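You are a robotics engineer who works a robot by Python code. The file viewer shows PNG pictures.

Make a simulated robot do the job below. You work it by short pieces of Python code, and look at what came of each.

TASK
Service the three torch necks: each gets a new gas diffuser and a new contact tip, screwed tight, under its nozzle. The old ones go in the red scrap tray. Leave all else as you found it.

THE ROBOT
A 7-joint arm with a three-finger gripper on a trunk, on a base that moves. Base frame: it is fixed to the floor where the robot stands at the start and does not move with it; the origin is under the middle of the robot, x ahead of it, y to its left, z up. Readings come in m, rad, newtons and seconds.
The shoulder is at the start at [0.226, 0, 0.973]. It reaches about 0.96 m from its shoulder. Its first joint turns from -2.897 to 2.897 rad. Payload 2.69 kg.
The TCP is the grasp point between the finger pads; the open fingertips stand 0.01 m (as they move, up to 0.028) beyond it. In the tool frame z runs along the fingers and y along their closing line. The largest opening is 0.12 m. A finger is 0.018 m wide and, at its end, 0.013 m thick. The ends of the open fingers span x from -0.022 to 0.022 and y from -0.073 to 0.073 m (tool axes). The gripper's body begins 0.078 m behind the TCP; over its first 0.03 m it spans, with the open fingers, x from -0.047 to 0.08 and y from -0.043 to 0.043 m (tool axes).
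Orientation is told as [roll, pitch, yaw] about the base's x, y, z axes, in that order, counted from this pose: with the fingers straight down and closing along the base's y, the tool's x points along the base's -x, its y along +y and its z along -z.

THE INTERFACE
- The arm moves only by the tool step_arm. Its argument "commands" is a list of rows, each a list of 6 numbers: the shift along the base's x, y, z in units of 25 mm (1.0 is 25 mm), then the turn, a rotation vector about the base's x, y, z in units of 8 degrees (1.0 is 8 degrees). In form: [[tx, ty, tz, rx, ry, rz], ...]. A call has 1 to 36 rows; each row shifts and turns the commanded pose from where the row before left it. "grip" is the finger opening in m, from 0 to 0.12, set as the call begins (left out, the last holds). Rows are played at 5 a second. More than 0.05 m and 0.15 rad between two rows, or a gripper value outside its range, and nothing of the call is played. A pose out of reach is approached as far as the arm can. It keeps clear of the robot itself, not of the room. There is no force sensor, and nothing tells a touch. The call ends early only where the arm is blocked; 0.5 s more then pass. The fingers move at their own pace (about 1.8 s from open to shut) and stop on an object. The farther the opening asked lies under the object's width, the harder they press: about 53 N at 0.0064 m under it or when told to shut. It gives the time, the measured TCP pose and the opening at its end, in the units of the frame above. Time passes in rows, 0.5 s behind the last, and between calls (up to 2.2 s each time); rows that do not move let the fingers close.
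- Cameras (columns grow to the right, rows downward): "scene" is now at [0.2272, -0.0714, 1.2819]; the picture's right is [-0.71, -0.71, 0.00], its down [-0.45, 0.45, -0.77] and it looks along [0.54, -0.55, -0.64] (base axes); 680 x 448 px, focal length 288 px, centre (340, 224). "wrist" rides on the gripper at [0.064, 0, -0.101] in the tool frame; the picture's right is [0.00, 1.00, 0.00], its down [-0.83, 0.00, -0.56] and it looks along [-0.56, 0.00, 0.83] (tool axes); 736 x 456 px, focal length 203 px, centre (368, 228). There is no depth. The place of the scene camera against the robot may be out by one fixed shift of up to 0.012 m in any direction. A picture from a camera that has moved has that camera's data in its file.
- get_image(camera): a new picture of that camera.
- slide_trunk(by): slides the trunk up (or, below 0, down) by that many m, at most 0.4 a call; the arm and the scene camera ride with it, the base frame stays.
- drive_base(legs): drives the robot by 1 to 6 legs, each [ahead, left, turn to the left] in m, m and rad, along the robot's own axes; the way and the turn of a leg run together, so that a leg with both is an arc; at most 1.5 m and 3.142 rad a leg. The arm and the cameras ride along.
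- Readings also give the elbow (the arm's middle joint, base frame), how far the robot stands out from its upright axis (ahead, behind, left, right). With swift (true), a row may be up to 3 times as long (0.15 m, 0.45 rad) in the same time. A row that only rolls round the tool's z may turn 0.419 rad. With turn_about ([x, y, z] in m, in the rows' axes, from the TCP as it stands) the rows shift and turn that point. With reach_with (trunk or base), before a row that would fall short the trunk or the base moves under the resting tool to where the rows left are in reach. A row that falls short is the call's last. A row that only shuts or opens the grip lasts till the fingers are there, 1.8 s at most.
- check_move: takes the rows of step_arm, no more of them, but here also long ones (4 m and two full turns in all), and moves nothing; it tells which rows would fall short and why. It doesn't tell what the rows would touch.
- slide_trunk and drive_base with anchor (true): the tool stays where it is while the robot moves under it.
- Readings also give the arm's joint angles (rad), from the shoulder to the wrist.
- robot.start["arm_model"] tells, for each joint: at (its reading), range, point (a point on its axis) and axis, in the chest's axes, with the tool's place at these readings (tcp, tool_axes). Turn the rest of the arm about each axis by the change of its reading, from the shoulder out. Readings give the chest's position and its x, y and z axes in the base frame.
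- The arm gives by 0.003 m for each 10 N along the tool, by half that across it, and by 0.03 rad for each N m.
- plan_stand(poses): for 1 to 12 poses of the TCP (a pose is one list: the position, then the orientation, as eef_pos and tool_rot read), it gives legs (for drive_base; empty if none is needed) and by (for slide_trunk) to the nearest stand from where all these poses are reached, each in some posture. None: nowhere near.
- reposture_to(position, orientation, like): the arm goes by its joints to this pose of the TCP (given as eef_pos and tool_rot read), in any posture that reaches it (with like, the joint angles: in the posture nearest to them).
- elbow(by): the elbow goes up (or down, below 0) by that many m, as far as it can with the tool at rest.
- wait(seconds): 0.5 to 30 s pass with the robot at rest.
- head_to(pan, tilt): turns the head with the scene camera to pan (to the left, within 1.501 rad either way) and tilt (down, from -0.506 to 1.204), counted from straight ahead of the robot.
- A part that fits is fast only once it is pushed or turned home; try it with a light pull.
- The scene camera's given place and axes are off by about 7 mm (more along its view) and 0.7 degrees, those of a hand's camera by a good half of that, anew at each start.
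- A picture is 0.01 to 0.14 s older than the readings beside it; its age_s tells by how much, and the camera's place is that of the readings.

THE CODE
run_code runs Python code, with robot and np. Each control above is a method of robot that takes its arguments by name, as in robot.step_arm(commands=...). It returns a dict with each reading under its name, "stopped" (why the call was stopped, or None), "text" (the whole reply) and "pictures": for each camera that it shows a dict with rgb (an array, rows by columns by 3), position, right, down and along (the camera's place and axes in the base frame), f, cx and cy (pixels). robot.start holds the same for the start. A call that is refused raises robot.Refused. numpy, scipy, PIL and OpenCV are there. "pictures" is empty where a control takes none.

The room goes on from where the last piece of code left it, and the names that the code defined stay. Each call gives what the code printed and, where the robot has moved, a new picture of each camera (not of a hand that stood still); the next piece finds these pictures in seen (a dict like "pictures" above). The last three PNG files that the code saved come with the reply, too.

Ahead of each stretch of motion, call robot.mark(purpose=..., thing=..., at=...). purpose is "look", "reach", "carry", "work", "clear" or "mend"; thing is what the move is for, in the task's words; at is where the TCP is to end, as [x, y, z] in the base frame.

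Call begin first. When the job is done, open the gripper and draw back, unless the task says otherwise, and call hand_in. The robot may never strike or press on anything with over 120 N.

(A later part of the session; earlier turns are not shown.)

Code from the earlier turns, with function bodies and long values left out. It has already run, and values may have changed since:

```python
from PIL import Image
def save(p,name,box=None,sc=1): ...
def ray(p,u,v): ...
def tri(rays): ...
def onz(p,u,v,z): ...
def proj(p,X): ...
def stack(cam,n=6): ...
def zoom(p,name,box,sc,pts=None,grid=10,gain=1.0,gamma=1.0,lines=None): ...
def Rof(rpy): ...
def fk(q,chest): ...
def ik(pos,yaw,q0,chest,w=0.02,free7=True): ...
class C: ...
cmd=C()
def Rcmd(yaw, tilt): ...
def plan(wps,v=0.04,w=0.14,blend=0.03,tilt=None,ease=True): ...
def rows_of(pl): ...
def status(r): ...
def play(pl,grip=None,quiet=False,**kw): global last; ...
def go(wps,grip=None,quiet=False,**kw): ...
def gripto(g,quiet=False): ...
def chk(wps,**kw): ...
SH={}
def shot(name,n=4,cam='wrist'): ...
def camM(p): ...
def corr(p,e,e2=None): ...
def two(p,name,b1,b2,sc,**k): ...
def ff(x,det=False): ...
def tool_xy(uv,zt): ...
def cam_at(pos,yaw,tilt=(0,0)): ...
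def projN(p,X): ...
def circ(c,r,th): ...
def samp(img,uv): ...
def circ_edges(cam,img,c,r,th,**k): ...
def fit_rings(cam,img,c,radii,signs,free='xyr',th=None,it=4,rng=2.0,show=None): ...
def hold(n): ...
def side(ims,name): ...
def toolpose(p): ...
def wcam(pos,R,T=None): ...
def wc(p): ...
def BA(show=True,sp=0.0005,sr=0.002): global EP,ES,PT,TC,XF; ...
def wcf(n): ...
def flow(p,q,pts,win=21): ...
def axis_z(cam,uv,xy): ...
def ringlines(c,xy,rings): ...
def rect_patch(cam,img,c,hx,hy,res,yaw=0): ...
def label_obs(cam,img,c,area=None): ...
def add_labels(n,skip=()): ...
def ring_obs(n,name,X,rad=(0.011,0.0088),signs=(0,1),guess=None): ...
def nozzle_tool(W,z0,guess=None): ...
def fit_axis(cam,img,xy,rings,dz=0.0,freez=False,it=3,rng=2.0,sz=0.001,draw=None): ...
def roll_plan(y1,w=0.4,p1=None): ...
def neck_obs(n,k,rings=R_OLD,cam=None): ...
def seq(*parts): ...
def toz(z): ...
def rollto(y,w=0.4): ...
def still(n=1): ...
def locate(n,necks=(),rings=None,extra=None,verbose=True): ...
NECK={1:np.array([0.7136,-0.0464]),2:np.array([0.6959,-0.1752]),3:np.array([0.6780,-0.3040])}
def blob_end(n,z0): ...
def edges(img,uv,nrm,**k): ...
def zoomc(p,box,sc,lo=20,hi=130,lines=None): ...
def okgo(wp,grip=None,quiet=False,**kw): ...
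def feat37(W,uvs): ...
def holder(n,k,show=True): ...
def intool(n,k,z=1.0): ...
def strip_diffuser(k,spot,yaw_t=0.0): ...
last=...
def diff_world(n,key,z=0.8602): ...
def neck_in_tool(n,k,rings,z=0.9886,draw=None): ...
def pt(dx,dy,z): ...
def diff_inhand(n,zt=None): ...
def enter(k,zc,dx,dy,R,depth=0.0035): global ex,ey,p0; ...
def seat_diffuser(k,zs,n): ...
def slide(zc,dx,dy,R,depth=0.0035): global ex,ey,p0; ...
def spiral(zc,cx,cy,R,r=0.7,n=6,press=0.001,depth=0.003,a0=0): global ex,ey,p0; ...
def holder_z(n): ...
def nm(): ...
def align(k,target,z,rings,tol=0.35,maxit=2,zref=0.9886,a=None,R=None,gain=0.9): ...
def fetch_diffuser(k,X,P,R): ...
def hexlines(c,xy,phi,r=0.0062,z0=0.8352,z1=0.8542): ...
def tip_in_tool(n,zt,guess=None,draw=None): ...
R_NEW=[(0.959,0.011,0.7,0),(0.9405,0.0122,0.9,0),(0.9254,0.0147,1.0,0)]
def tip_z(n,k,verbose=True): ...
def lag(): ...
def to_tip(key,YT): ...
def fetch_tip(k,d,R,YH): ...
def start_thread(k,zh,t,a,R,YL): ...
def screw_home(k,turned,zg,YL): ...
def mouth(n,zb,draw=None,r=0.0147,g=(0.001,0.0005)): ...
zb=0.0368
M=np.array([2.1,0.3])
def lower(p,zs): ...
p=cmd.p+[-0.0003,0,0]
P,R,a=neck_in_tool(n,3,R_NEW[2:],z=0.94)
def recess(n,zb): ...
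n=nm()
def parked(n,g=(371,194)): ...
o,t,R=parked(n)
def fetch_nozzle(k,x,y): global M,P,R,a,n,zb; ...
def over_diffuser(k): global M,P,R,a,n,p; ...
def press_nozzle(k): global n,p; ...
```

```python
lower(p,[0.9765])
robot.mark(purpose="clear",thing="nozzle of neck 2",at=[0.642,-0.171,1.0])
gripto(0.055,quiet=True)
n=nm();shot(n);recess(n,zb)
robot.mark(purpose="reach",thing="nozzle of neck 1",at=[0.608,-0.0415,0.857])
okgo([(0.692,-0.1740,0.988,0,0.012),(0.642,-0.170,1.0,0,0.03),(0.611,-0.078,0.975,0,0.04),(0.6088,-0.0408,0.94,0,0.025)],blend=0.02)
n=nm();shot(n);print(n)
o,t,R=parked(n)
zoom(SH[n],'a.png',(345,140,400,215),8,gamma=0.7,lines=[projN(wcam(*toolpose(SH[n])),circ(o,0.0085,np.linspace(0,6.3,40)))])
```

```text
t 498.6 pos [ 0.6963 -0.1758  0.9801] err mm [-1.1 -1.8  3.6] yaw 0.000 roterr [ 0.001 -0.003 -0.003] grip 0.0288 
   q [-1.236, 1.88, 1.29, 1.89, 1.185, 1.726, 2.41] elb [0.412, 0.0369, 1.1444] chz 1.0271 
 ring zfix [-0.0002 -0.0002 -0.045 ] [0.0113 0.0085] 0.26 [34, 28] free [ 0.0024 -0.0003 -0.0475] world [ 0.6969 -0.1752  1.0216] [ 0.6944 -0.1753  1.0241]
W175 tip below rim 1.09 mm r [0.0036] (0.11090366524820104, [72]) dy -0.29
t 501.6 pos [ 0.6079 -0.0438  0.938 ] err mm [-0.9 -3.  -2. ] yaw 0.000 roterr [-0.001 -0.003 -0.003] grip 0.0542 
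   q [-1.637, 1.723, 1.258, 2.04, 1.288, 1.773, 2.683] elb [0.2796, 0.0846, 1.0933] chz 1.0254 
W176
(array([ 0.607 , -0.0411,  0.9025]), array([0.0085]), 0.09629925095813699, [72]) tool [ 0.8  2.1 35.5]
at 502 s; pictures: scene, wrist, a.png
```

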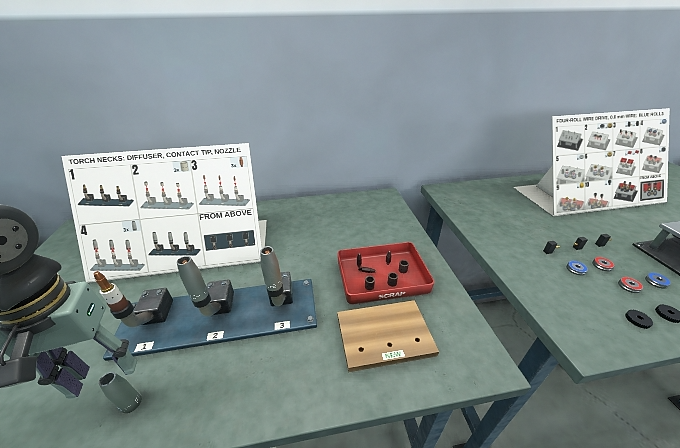

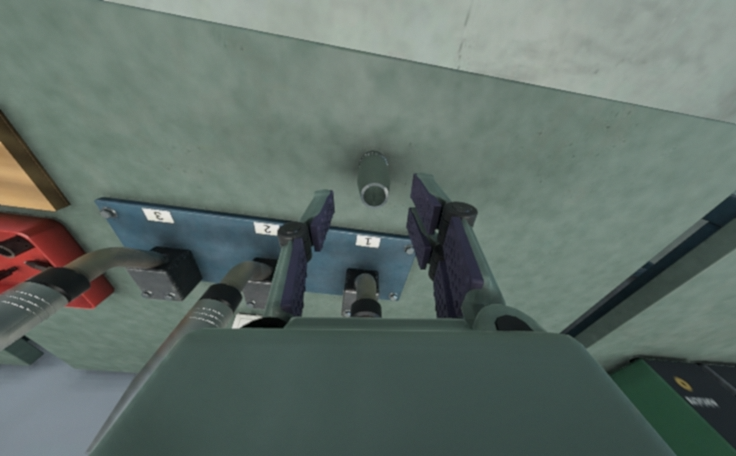

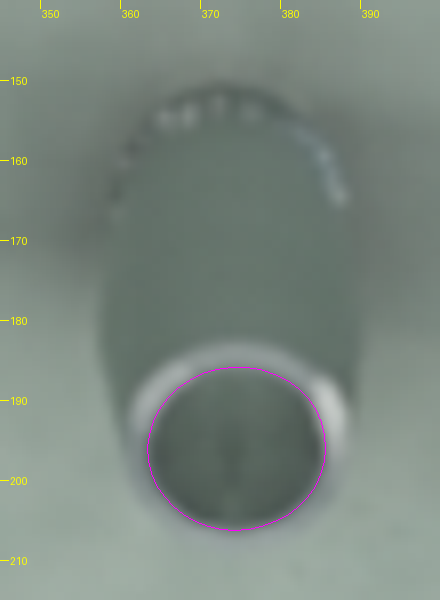

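```python
fetch_nozzle(1,0.6087,-0.0398)
```

```text
t 504.3 pos [ 0.6082 -0.0419  0.857 ] err mm [-0.5 -2.1  0. ] yaw 0.000 roterr [ 0.001 -0.003 -0.003] grip 0.0289 
   q [-1.653, 1.621, 1.414, 2.107, 1.447, 1.677, 2.676] elb [0.2763, 0.086, 1.0489] chz 1.0253 
bottom at z_tool 0.03654503556975386
 ring zfix [ 0.0022  0.0005 -0.0455] [0.0107 0.0085] 0.1 [67, 72] free [ 0.0018  0.0005 -0.0451] world [ 0.6059 -0.041   0.9025] [ 0.6062 -0.041   0.9022]
t 507.3 pos [ 0.7153 -0.0469  1.062 ] err mm [-1.3 -1.5 -0. ] yaw 0.000 roterr [ 0.001 -0.003 -0.003] grip 0.0289 
   q [-1.307, 1.955, 1.241, 1.52, 1.183, 1.894, 2.798] elb [0.3842, 0.0374, 1.1715] chz 1.0253 
 ring zfix [ 0.0022  0.0004 -0.0455] [0.0106 0.0085] 0.1 [65, 72] free [ 0.0012  0.0005 -0.0445] world [ 0.7125 -0.0463  1.1078] [ 0.7136 -0.0462  1.1069]
W178 pose [ 0.7143 -0.0464  1.0626] tilt [-0.    -0.001 -0.001] neck in tool [ 0.8  0.1 74. ] own edges [ 1.  -0.1 74. ] [(9, -0.33), (12, -0.26), (14, 0.45)]
W178 mouth in tool [2.37 0.31 0.  ] [(15, 0.0)]
neck - mouth [-1.47 -0.32]
at 507 s; pictures: scene, wrist, a.png
```

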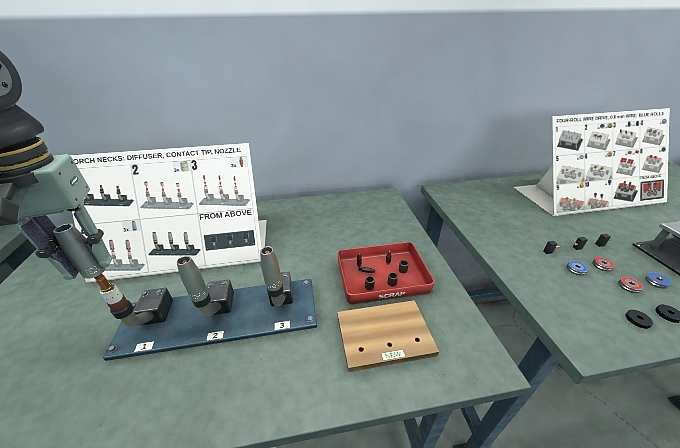

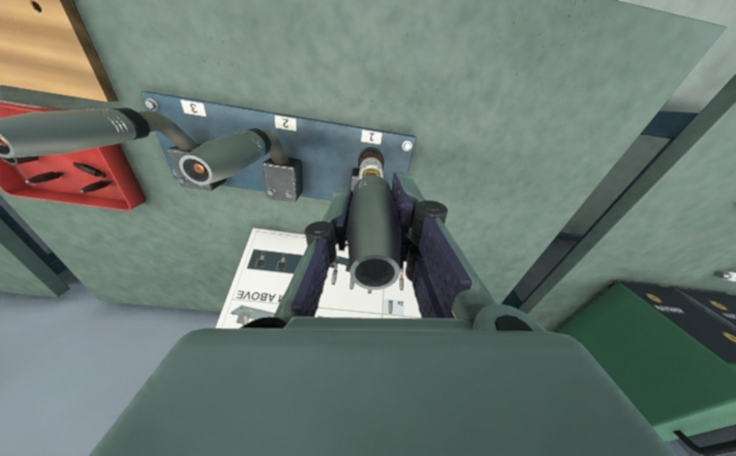

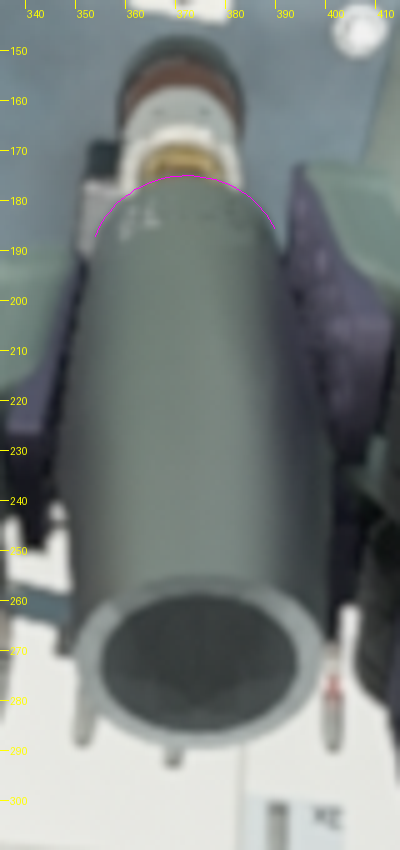

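```python
over_diffuser(1)
```

```text
t 508.7 pos [ 0.7178 -0.0459  1.0218] err mm [ 0.  -0.3 -2.2] yaw 0.000 roterr [-0.001 -0.001 -0.003] grip 0.0289 
   q [-1.319, 1.899, 1.279, 1.585, 1.225, 1.84, 2.779] elb [0.3828, 0.0454, 1.152] chz 1.0253 
W179 pose [ 0.7179 -0.0456  1.0229] tilt [-0.002  0.    -0.001] neck in tool [ 4.3 -0.8 34.3] own edges [ 4.5 -0.9 34.3] [(9, -0.16), (12, -0.4), (13, 0.3)]
W179 mouth in tool [ 2.27  0.37 -0.  ] [(15, 0.05)]
neck - mouth [ 2.13 -1.19]
Traceback (most recent call last):
  File "code135", line 1, in <module>
    over_diffuser(1)
    ~~~~~~~~~~~~~^^^
  File "code131", line 6, in over_diffuser
    d=a[:2]*1000-M;print('neck - mouth',d.round(2));assert np.linalg.norm(d)<2.0
                                                           ^^^^^^^^^^^^^^^^^^^^^
AssertionError
at 509 s; pictures: scene, wrist
```

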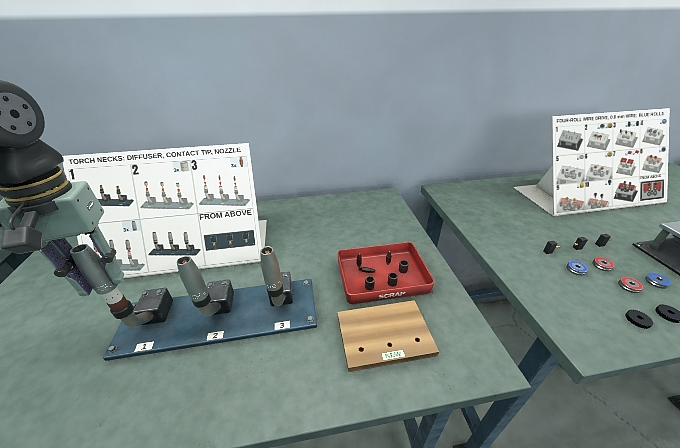

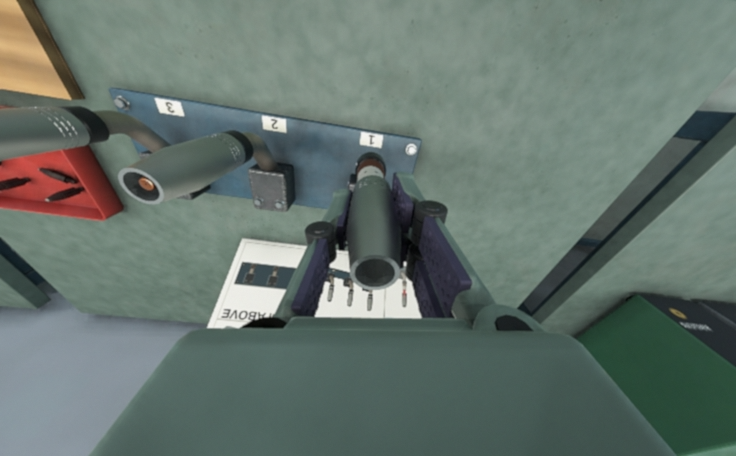

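```python
d=a[:2]*1000-M;p=cmd.p+R@np.r_[d*0.7/1000,0]
lower(p,[1.0245])
n=nm();shot(n);P,R,a=neck_in_tool(n,1,R_NEW);m,L=mouth(n,zb,g=M/1000);M=m*1000
d=a[:2]*1000-M;print('neck - mouth',d.round(2));assert np.linalg.norm(d)<1.6
p=cmd.p+R@np.r_[d*0.6/1000,0]
lower(p,[1.022,1.018,1.014])
assert last['eef_pos'][2]<1.0175,'on the diffuser'
lower(p,[1.008,1.002,0.998])
n=nm();shot(n);P,R,a=neck_in_tool(n,1,R_NEW[1:],z=0.959);m,L=mouth(n,zb,g=M/1000);M=m*1000;print('neck - mouth',(a[:2]*1000-M).round(2))
zoom(SH[n],'a.png',(345,140,400,215),11,gamma=0.7,lines=L)
```

```text
t 509.3 pos [ 0.7154 -0.0463  1.0238] err mm [-0.9  0.2 -0.7] yaw 0.000 roterr [ 0.001 -0.003 -0.003] grip 0.0289 
   q [-1.323, 1.899, 1.276, 1.592, 1.223, 1.841, 2.775] elb [0.3832, 0.0483, 1.1514] chz 1.0253 
W180 pose [ 0.716  -0.0468  1.0243] tilt [-0.    -0.003 -0.001] neck in tool [ 2.5  0.4 35.7] own edges [ 2.7  0.4 35.7] [(9, -0.13), (12, -0.58), (14, 0.28)]
W180 mouth in tool [ 2.27  0.22 -0.  ] [(14, 0.01)]
neck - mouth [0.35 0.16]
t 510.2 pos [ 0.7144 -0.0475  1.0143] err mm [-1.7 -1.1  0.3] yaw 0.000 roterr [ 0.001 -0.003 -0.003] grip 0.0289 
   q [-1.332, 1.885, 1.285, 1.616, 1.234, 1.826, 2.765] elb [0.3813, 0.0465, 1.1457] chz 1.0253 
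t 511.1 pos [ 0.7139 -0.0483  0.9967] err mm [-2.2 -1.9 -1.3] yaw 0.000 roterr [ 0.001 -0.003 -0.003] grip 0.0289 
   q [-1.34, 1.862, 1.302, 1.646, 1.251, 1.805, 2.758] elb [0.3799, 0.0542, 1.1401] chz 1.0253 
W181 pose [ 0.7139 -0.0475  0.9967] tilt [ 0.    -0.002 -0.   ] neck in tool [ 0.3  1.1 37.7] own edges [ 0.4  0.8 37.7] [(4, 0.08), (14, 0.01)]
W181 mouth in tool [ 2.64  0.17 -0.  ] [(14, -0.01)]
neck - mouth [-2.24  0.78]
at 511 s; pictures: scene, wrist, a.png
```

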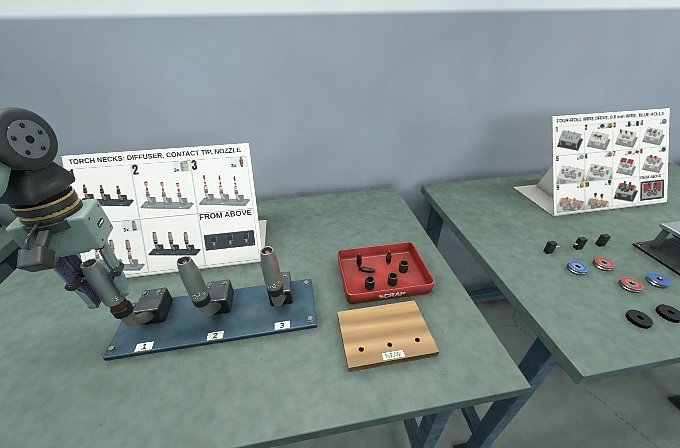

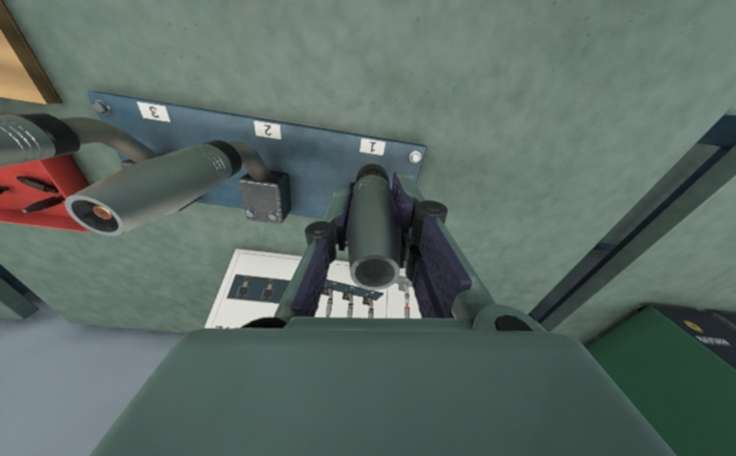

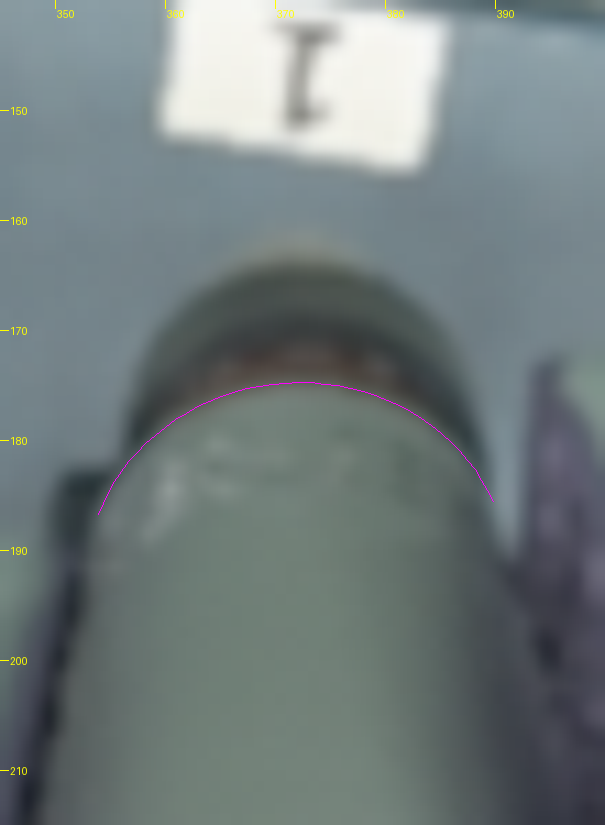

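```python
d=a[:2]*1000-M;p=cmd.p+R@np.r_[d*0.7/1000,0]
lower(p,[0.9985])
n=nm();shot(n);P,R,a=neck_in_tool(n,1,R_NEW[1:],z=0.959);m,L=mouth(n,zb,g=M/1000);M=m*1000;print('neck - mouth',(a[:2]*1000-M).round(2))
assert np.linalg.norm(a[:2]*1000-M)<1.2
press_nozzle(1)
```

```text
t 511.8 pos [ 0.7169 -0.048   0.9978] err mm [-0.7 -2.2 -0.7] yaw 0.000 roterr [-0.001 -0.003 -0.003] grip 0.0289 
   q [-1.332, 1.862, 1.304, 1.635, 1.253, 1.805, 2.758] elb [0.3791, 0.0506, 1.1373] chz 1.0253 
W182 pose [ 0.7167 -0.0478  0.9975] tilt [-0.001 -0.002 -0.001] neck in tool [ 3.1  1.4 38.5] own edges [ 3.2  1.3 38.5] [(12, -0.8), (14, 0.39)]
W182 mouth in tool [ 2.61  0.25 -0.  ] [(16, 0.01)]
neck - mouth [0.58 1.14]
Traceback (most recent call last):
  File "code137", line 4, in <module>
    assert np.linalg.norm(a[:2]*1000-M)<1.2
           ^^^^^^^^^^^^^^^^^^^^^^^^^^^^^^^^
AssertionError
at 512 s; pictures: scene, wrist
```

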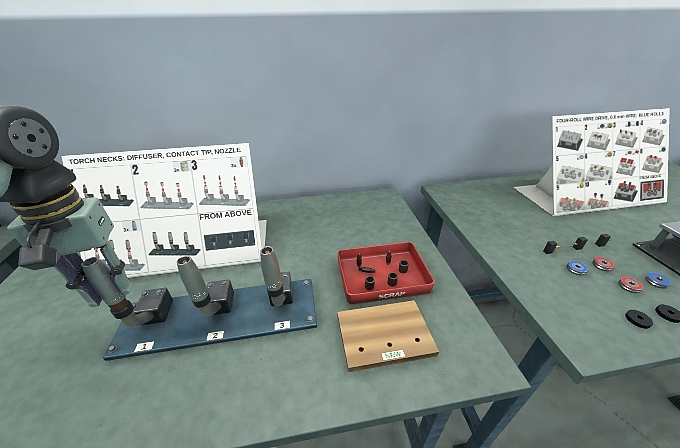

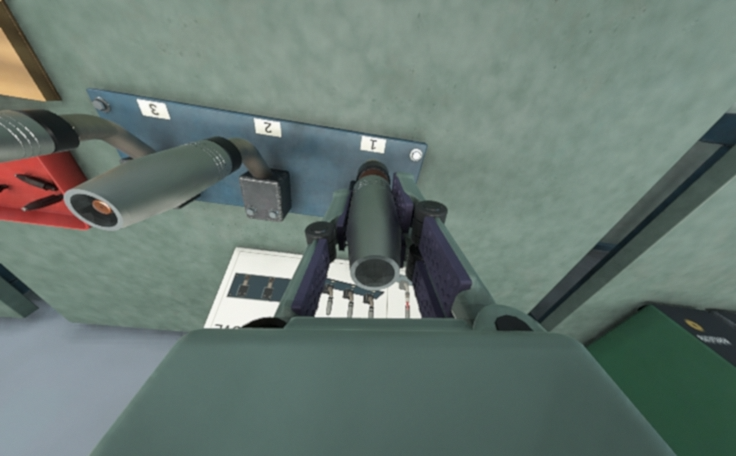

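```python
press_nozzle(1)
```

```text
t 512.5 pos [ 0.7165 -0.047   0.9903] err mm [-0.7 -2.1  1.3] yaw 0.000 roterr [-0.003  0.004 -0.004] grip 0.0289 
   q [-1.335, 1.854, 1.312, 1.641, 1.258, 1.801, 2.761] elb [0.3827, 0.0514, 1.1359] chz 1.0254 
t 513.7 pos [ 0.7155 -0.0473  0.9784] err mm [-1.7 -2.4 10.4] yaw 0.000 roterr [ 0.002 -0.005 -0.004] grip 0.0289 
   q [-1.344, 1.834, 1.325, 1.669, 1.281, 1.778, 2.751] elb [0.3809, 0.0563, 1.1263] chz 1.0259 
 ring zfix [ 0.0018  0.0006 -0.0455] [0.0106 0.0085] 0.11 [70, 72] free [ 0.001   0.0006 -0.0446] world [ 0.7135 -0.0471  1.0239] [ 0.7144 -0.047   1.0231]
W183 tip below rim 2.79 mm r [0.0035] (0.17237050310610236, [69]) dy -0.02
seated z 0.9784723218381841
t 514.5 pos [ 0.7156 -0.0472  0.9784] err mm [-1.6 -2.3 -4.1] yaw 0.000 roterr [-0.    -0.002 -0.005] grip 0.0289 
   q [-1.347, 1.847, 1.333, 1.669, 1.267, 1.77, 2.754] elb [0.3783, 0.0563, 1.1321] chz 1.0268 
 ring zfix [ 0.0019  0.0006 -0.0455] [0.0107 0.0085] 0.11 [69, 72] free [ 0.0011  0.0006 -0.0447] world [ 0.7133 -0.0464  1.0238] [ 0.7142 -0.0463  1.023 ]
W184 tip below rim 3.06 mm r [0.0035] (0.19515005217210135, [69]) dy -0.14
at 515 s; pictures: scene, wrist, a.png
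```

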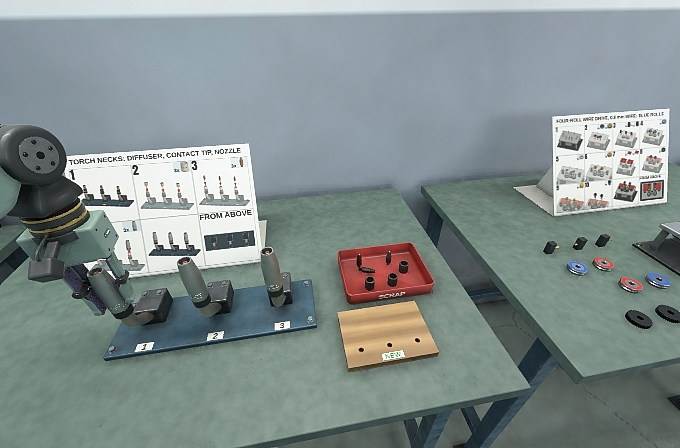

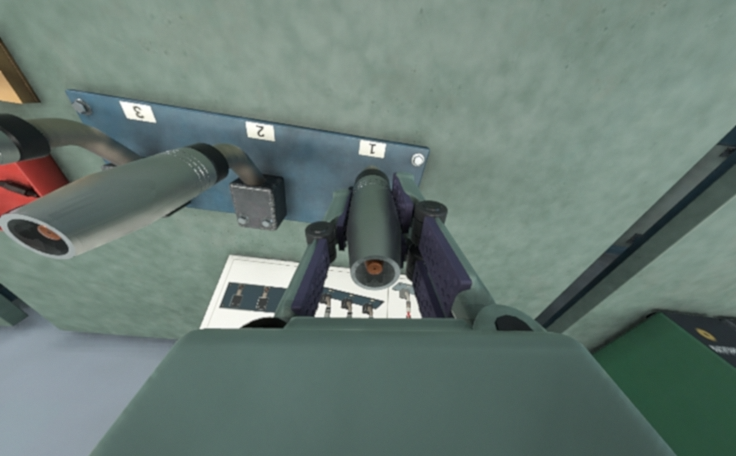

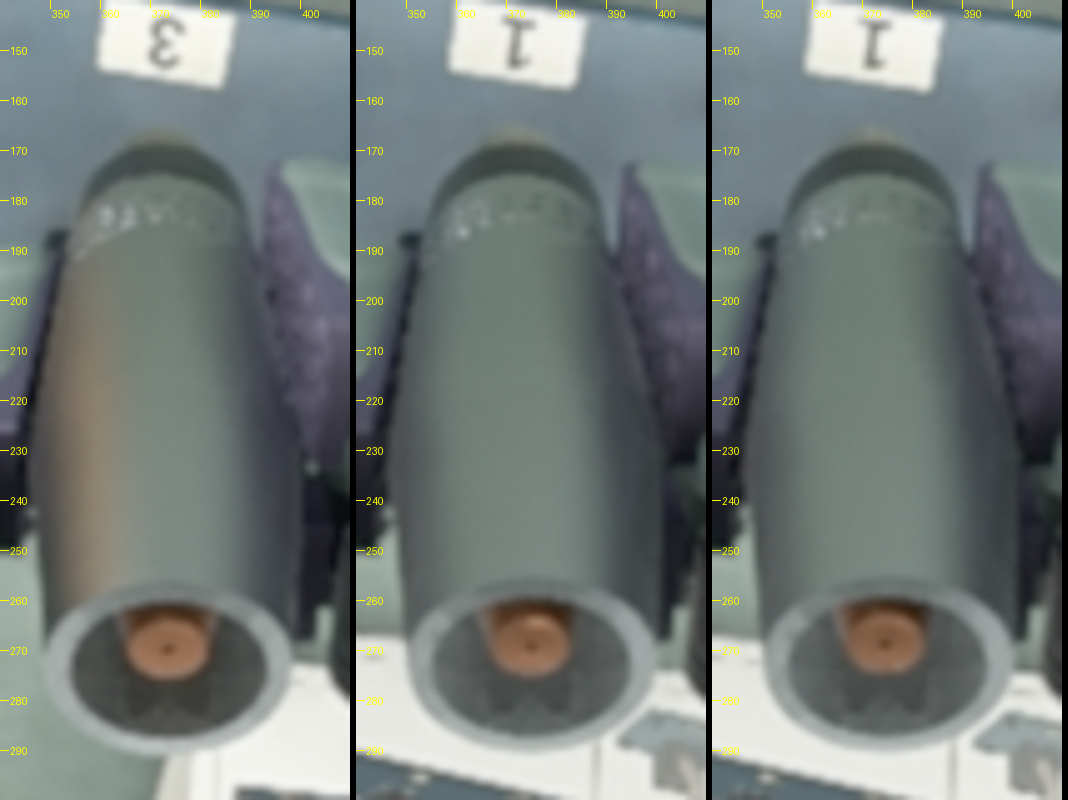

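```python
lower(p,[0.9765])
robot.mark(purpose="clear",thing="nozzle of neck 1",at=[0.58,-0.06,1.13])
gripto(0.06,quiet=True)
okgo([(0.711,-0.0450,0.99,0,0.012),(0.66,-0.046,1.04,0,0.03),(0.58,-0.06,1.13,0,0.04)],blend=0.02,grip=0.08)
n=nm();shot(n);shot('Send',cam='scene')
zoom(SH['Send'],'a.png',(70,220,460,390),3.5)
zoom(SH[n],'b.png',(0,120,480,340),3)
print(list(SH)[:12])
```

```text
t 514.9 pos [ 0.7156 -0.0472  0.9784] err mm [-1.6 -2.3  1.9] yaw 0.000 roterr [-0.002 -0.002 -0.005] grip 0.0289 
   q [-1.346, 1.843, 1.333, 1.667, 1.269, 1.77, 2.756] elb [0.3783, 0.0563, 1.1321] chz 1.0268 
Traceback (most recent call last):
  File "code139", line 4, in <module>
    okgo([(0.711,-0.0450,0.99,0,0.012),(0.66,-0.046,1.04,0,0.03),(0.58,-0.06,1.13,0,0.04)],blend=0.02,grip=0.08)
    ~~~~^^^^^^^^^^^^^^^^^^^^^^^^^^^^^^^^^^^^^^^^^^^^^^^^^^^^^^^^^^^^^^^^^^^^^^^^^^^^^^^^^^^^^^^^^^^^^^^^^^^^^^^^
  File "code54", line 4, in okgo
    assert t.startswith('every'),t
           ~~~~~~~~~~~~^^^^^^^^^
AssertionError: would fall short: row 8, 9 (row 8: the arm would meet the robot's body; short by 0.008 m and 0.0 rad; another posture of the arm reaches the last pose; with reach_with the robot looks for a place from which the rows are in reach)
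at 516 s; pictures: scene, wrist
```

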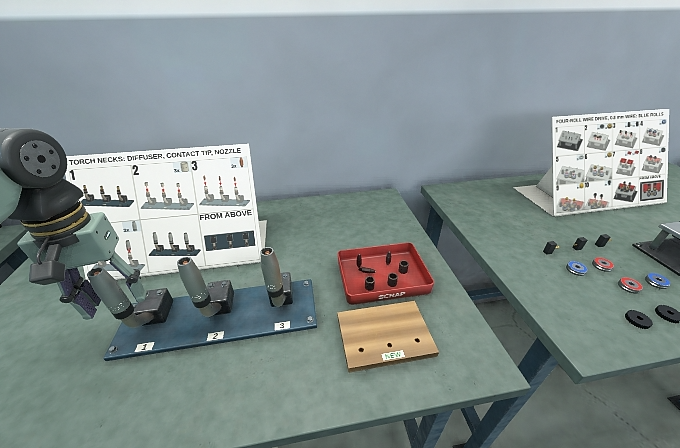

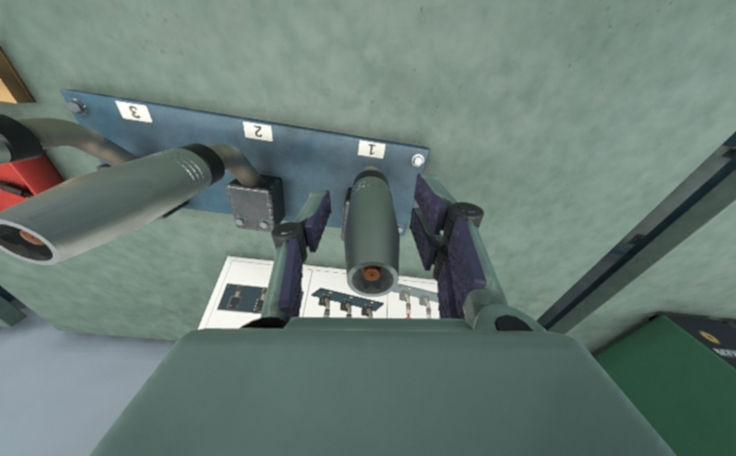

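```python
cands={'up':[(0.713,-0.0450,0.99,0,0.012),(0.69,-0.045,1.06,0,0.03),(0.665,-0.06,1.15,0,0.04)],
'upright':[(0.713,-0.0450,0.99,0,0.012),(0.69,-0.045,1.07,0,0.03),(0.64,-0.12,1.15,0,0.04)],
'back':[(0.711,-0.0450,0.99,0,0.012),(0.66,-0.046,1.04,0,0.03),(0.61,-0.05,1.09,0,0.04)]}
for k_,w_ in cands.items():
    print(k_,robot.check_move(commands=rows_of(plan(w_,blend=0.02)))['text'][:200])
```

```text
up would fall short: row 7, 8 (row 7: the arm would meet the robot's body; short by 0.011 m and 0.0 rad; another posture of the arm reaches the last pose; with reach_with the robot looks for a place from
upright would fall short: row 8, 9 (row 8: the arm would meet the robot's body; short by 0.018 m and 0.0 rad; another posture of the arm reaches the last pose; with reach_with the robot looks for a place from
back every row is in reach
at 516 s; pictures: scene, wrist
```

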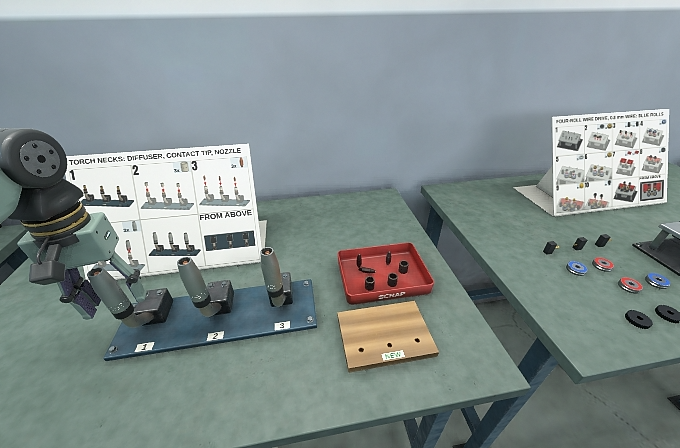

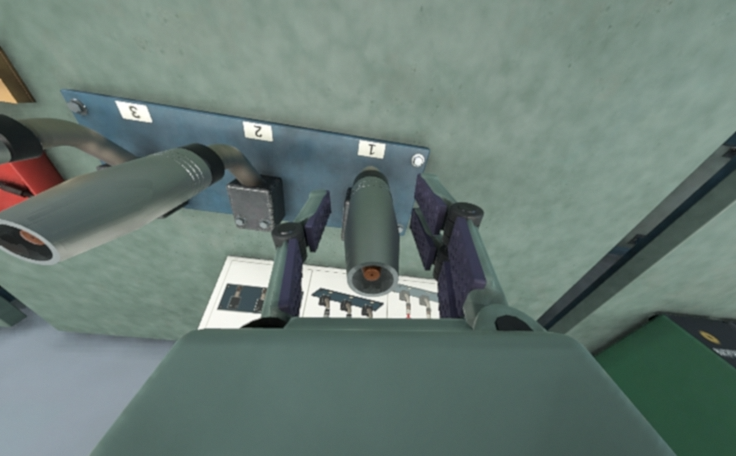

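```python
robot.mark(purpose="clear",thing="nozzle of neck 1",at=[0.57,-0.05,1.05])
okgo([(0.711,-0.0450,0.988,0,0.012),(0.66,-0.046,1.02,0,0.03),(0.57,-0.05,1.05,0,0.04)],blend=0.02,grip=0.08)
n=nm();shot(n);shot('Send',cam='scene')
zoom(SH['Send'],'a.png',(70,220,460,390),3.5)
zoom(SH[n],'b.png',(0,150,480,370),3)
s0=robot.start['pictures']['scene'];Image.fromarray(np.asarray(s0['rgb']).astype(np.uint8)).save('c.png')
print([k for k in SH if not k.startswith('W')])
```

```text
t 517.7 pos [ 0.5684 -0.0503  1.0486] err mm [-1.6 -0.3 -1.4] yaw 0.000 roterr [-0.    -0.006 -0.004] grip 0.0797 
   q [-1.712, 1.885, 1.042, 1.976, 1.051, 1.89, 2.705] elb [0.2504, 0.0668, 1.1527] chz 1.0239 
['S3', 'S2', 'S8', 'S12', 'S35', 'S36', 'S55', 'Send']
at 518 s; pictures: scene, wrist, a.png, b.png, c.png
```

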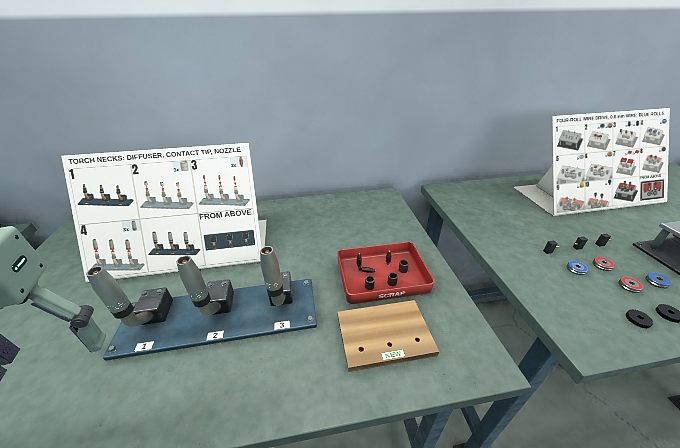

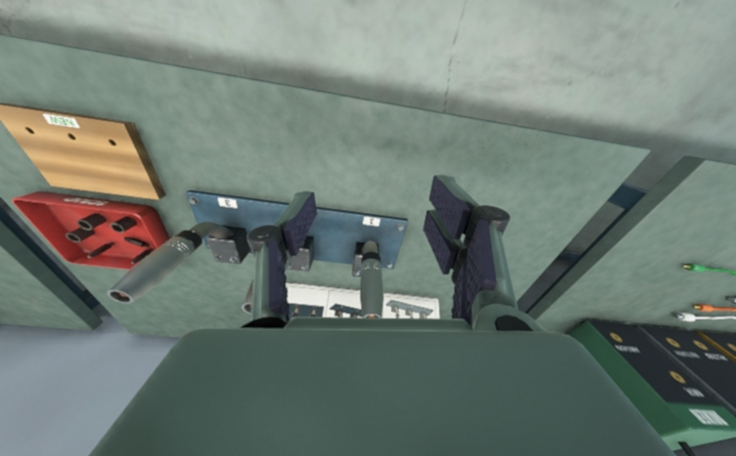

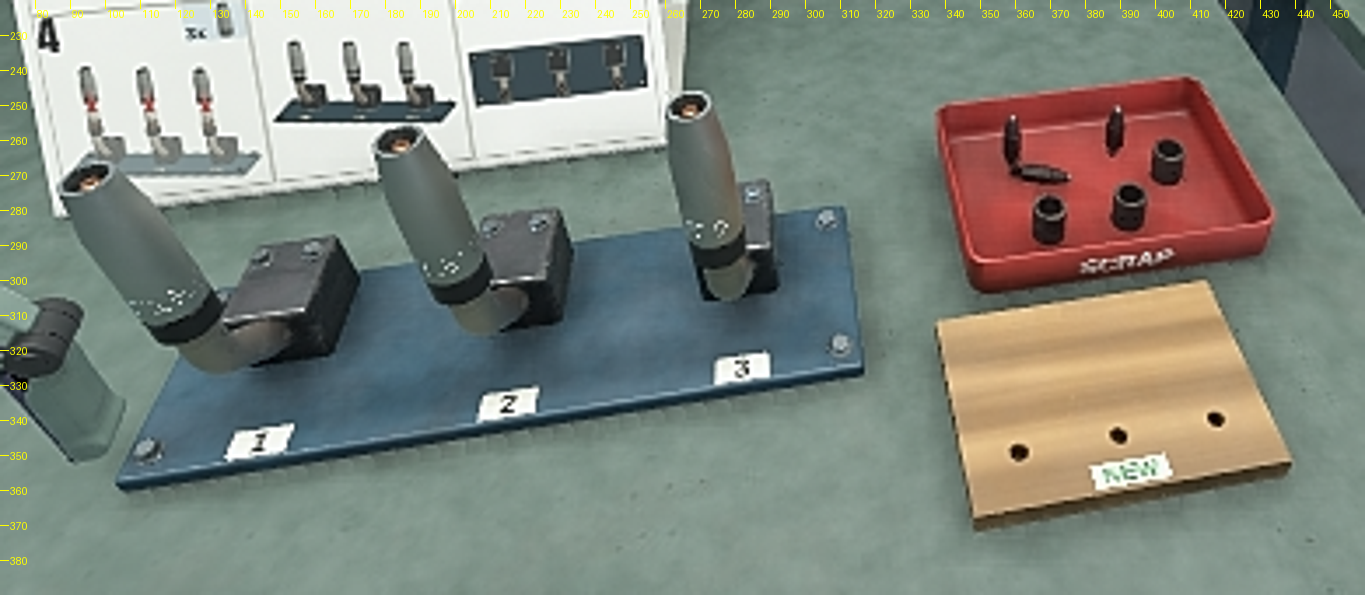

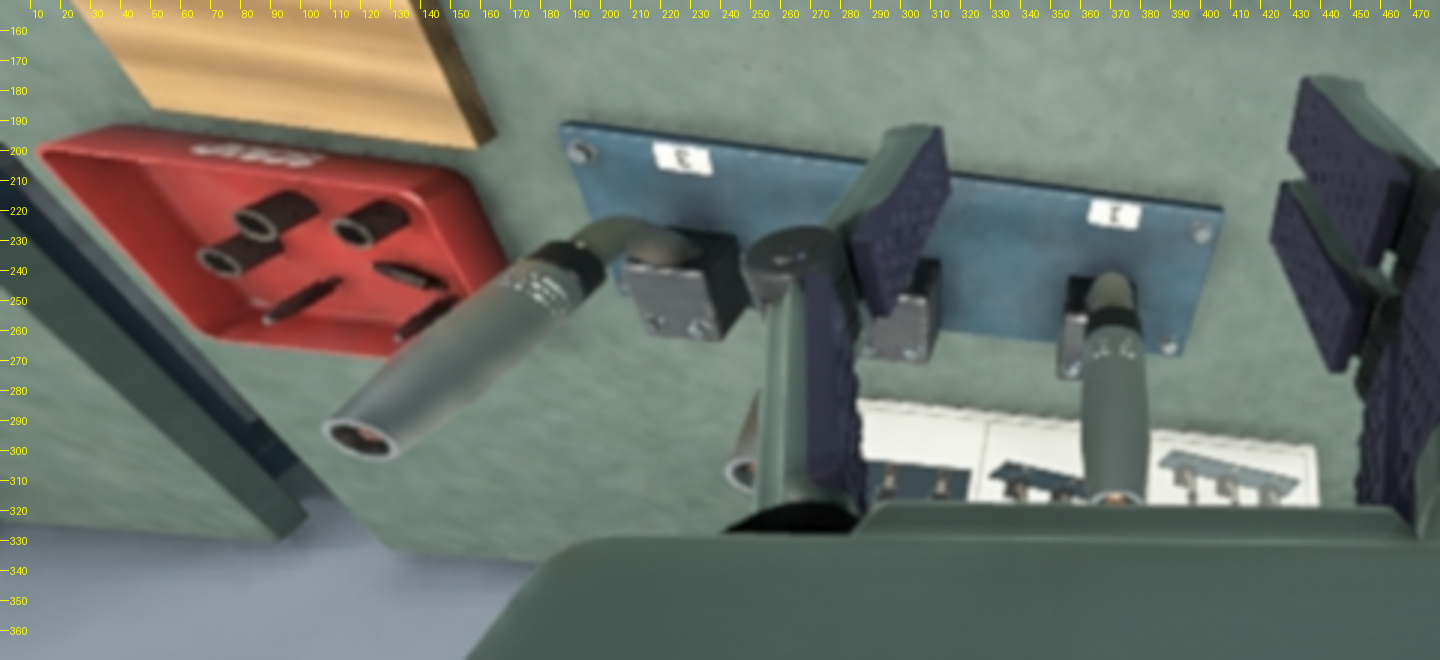

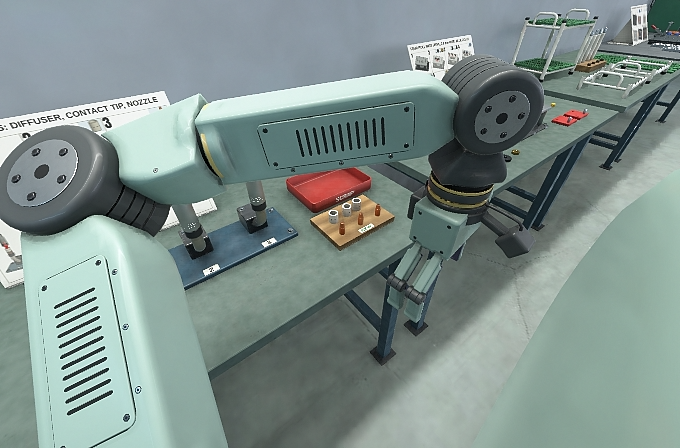

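```python
for k_ in('S2','S3','S8','Send'): print(k_,np.round(SH[k_]['position'],4),np.round(SH[k_]['along'],3))
ims=[zoom(SH[k_],None,(55,135,460,390),2.4) for k_ in('S3','Send')]
im=Image.new('RGB',(ims[0].width,ims[0].height*2));im.paste(ims[0],(0,0));im.paste(ims[1],(0,ims[0].height));im.save('a.png')
```

```text
S2 [ 0.2959 -0.3019  1.3416] [ 0.777 -0.245 -0.58 ]
S3 [ 0.2959 -0.3026  1.3418] [ 0.777 -0.244 -0.58 ]
S8 [ 0.2959 -0.3026  1.3414] [ 0.777 -0.244 -0.58 ]
Send [ 0.2958 -0.3026  1.3412] [ 0.777 -0.244 -0.58 ]
at 518 s; pictures: a.png
```

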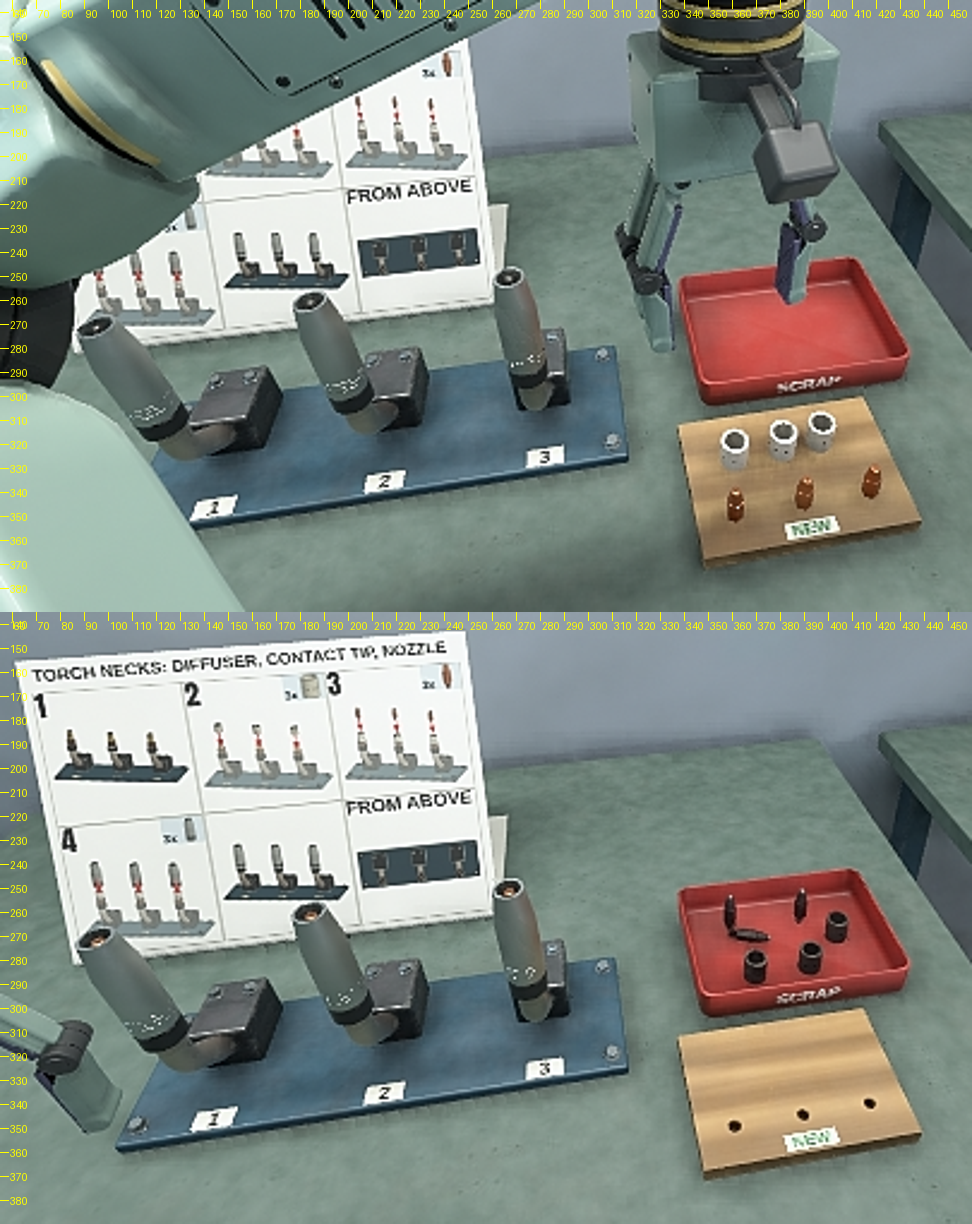

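Request:
hand_in()

```text
Handed in.
```

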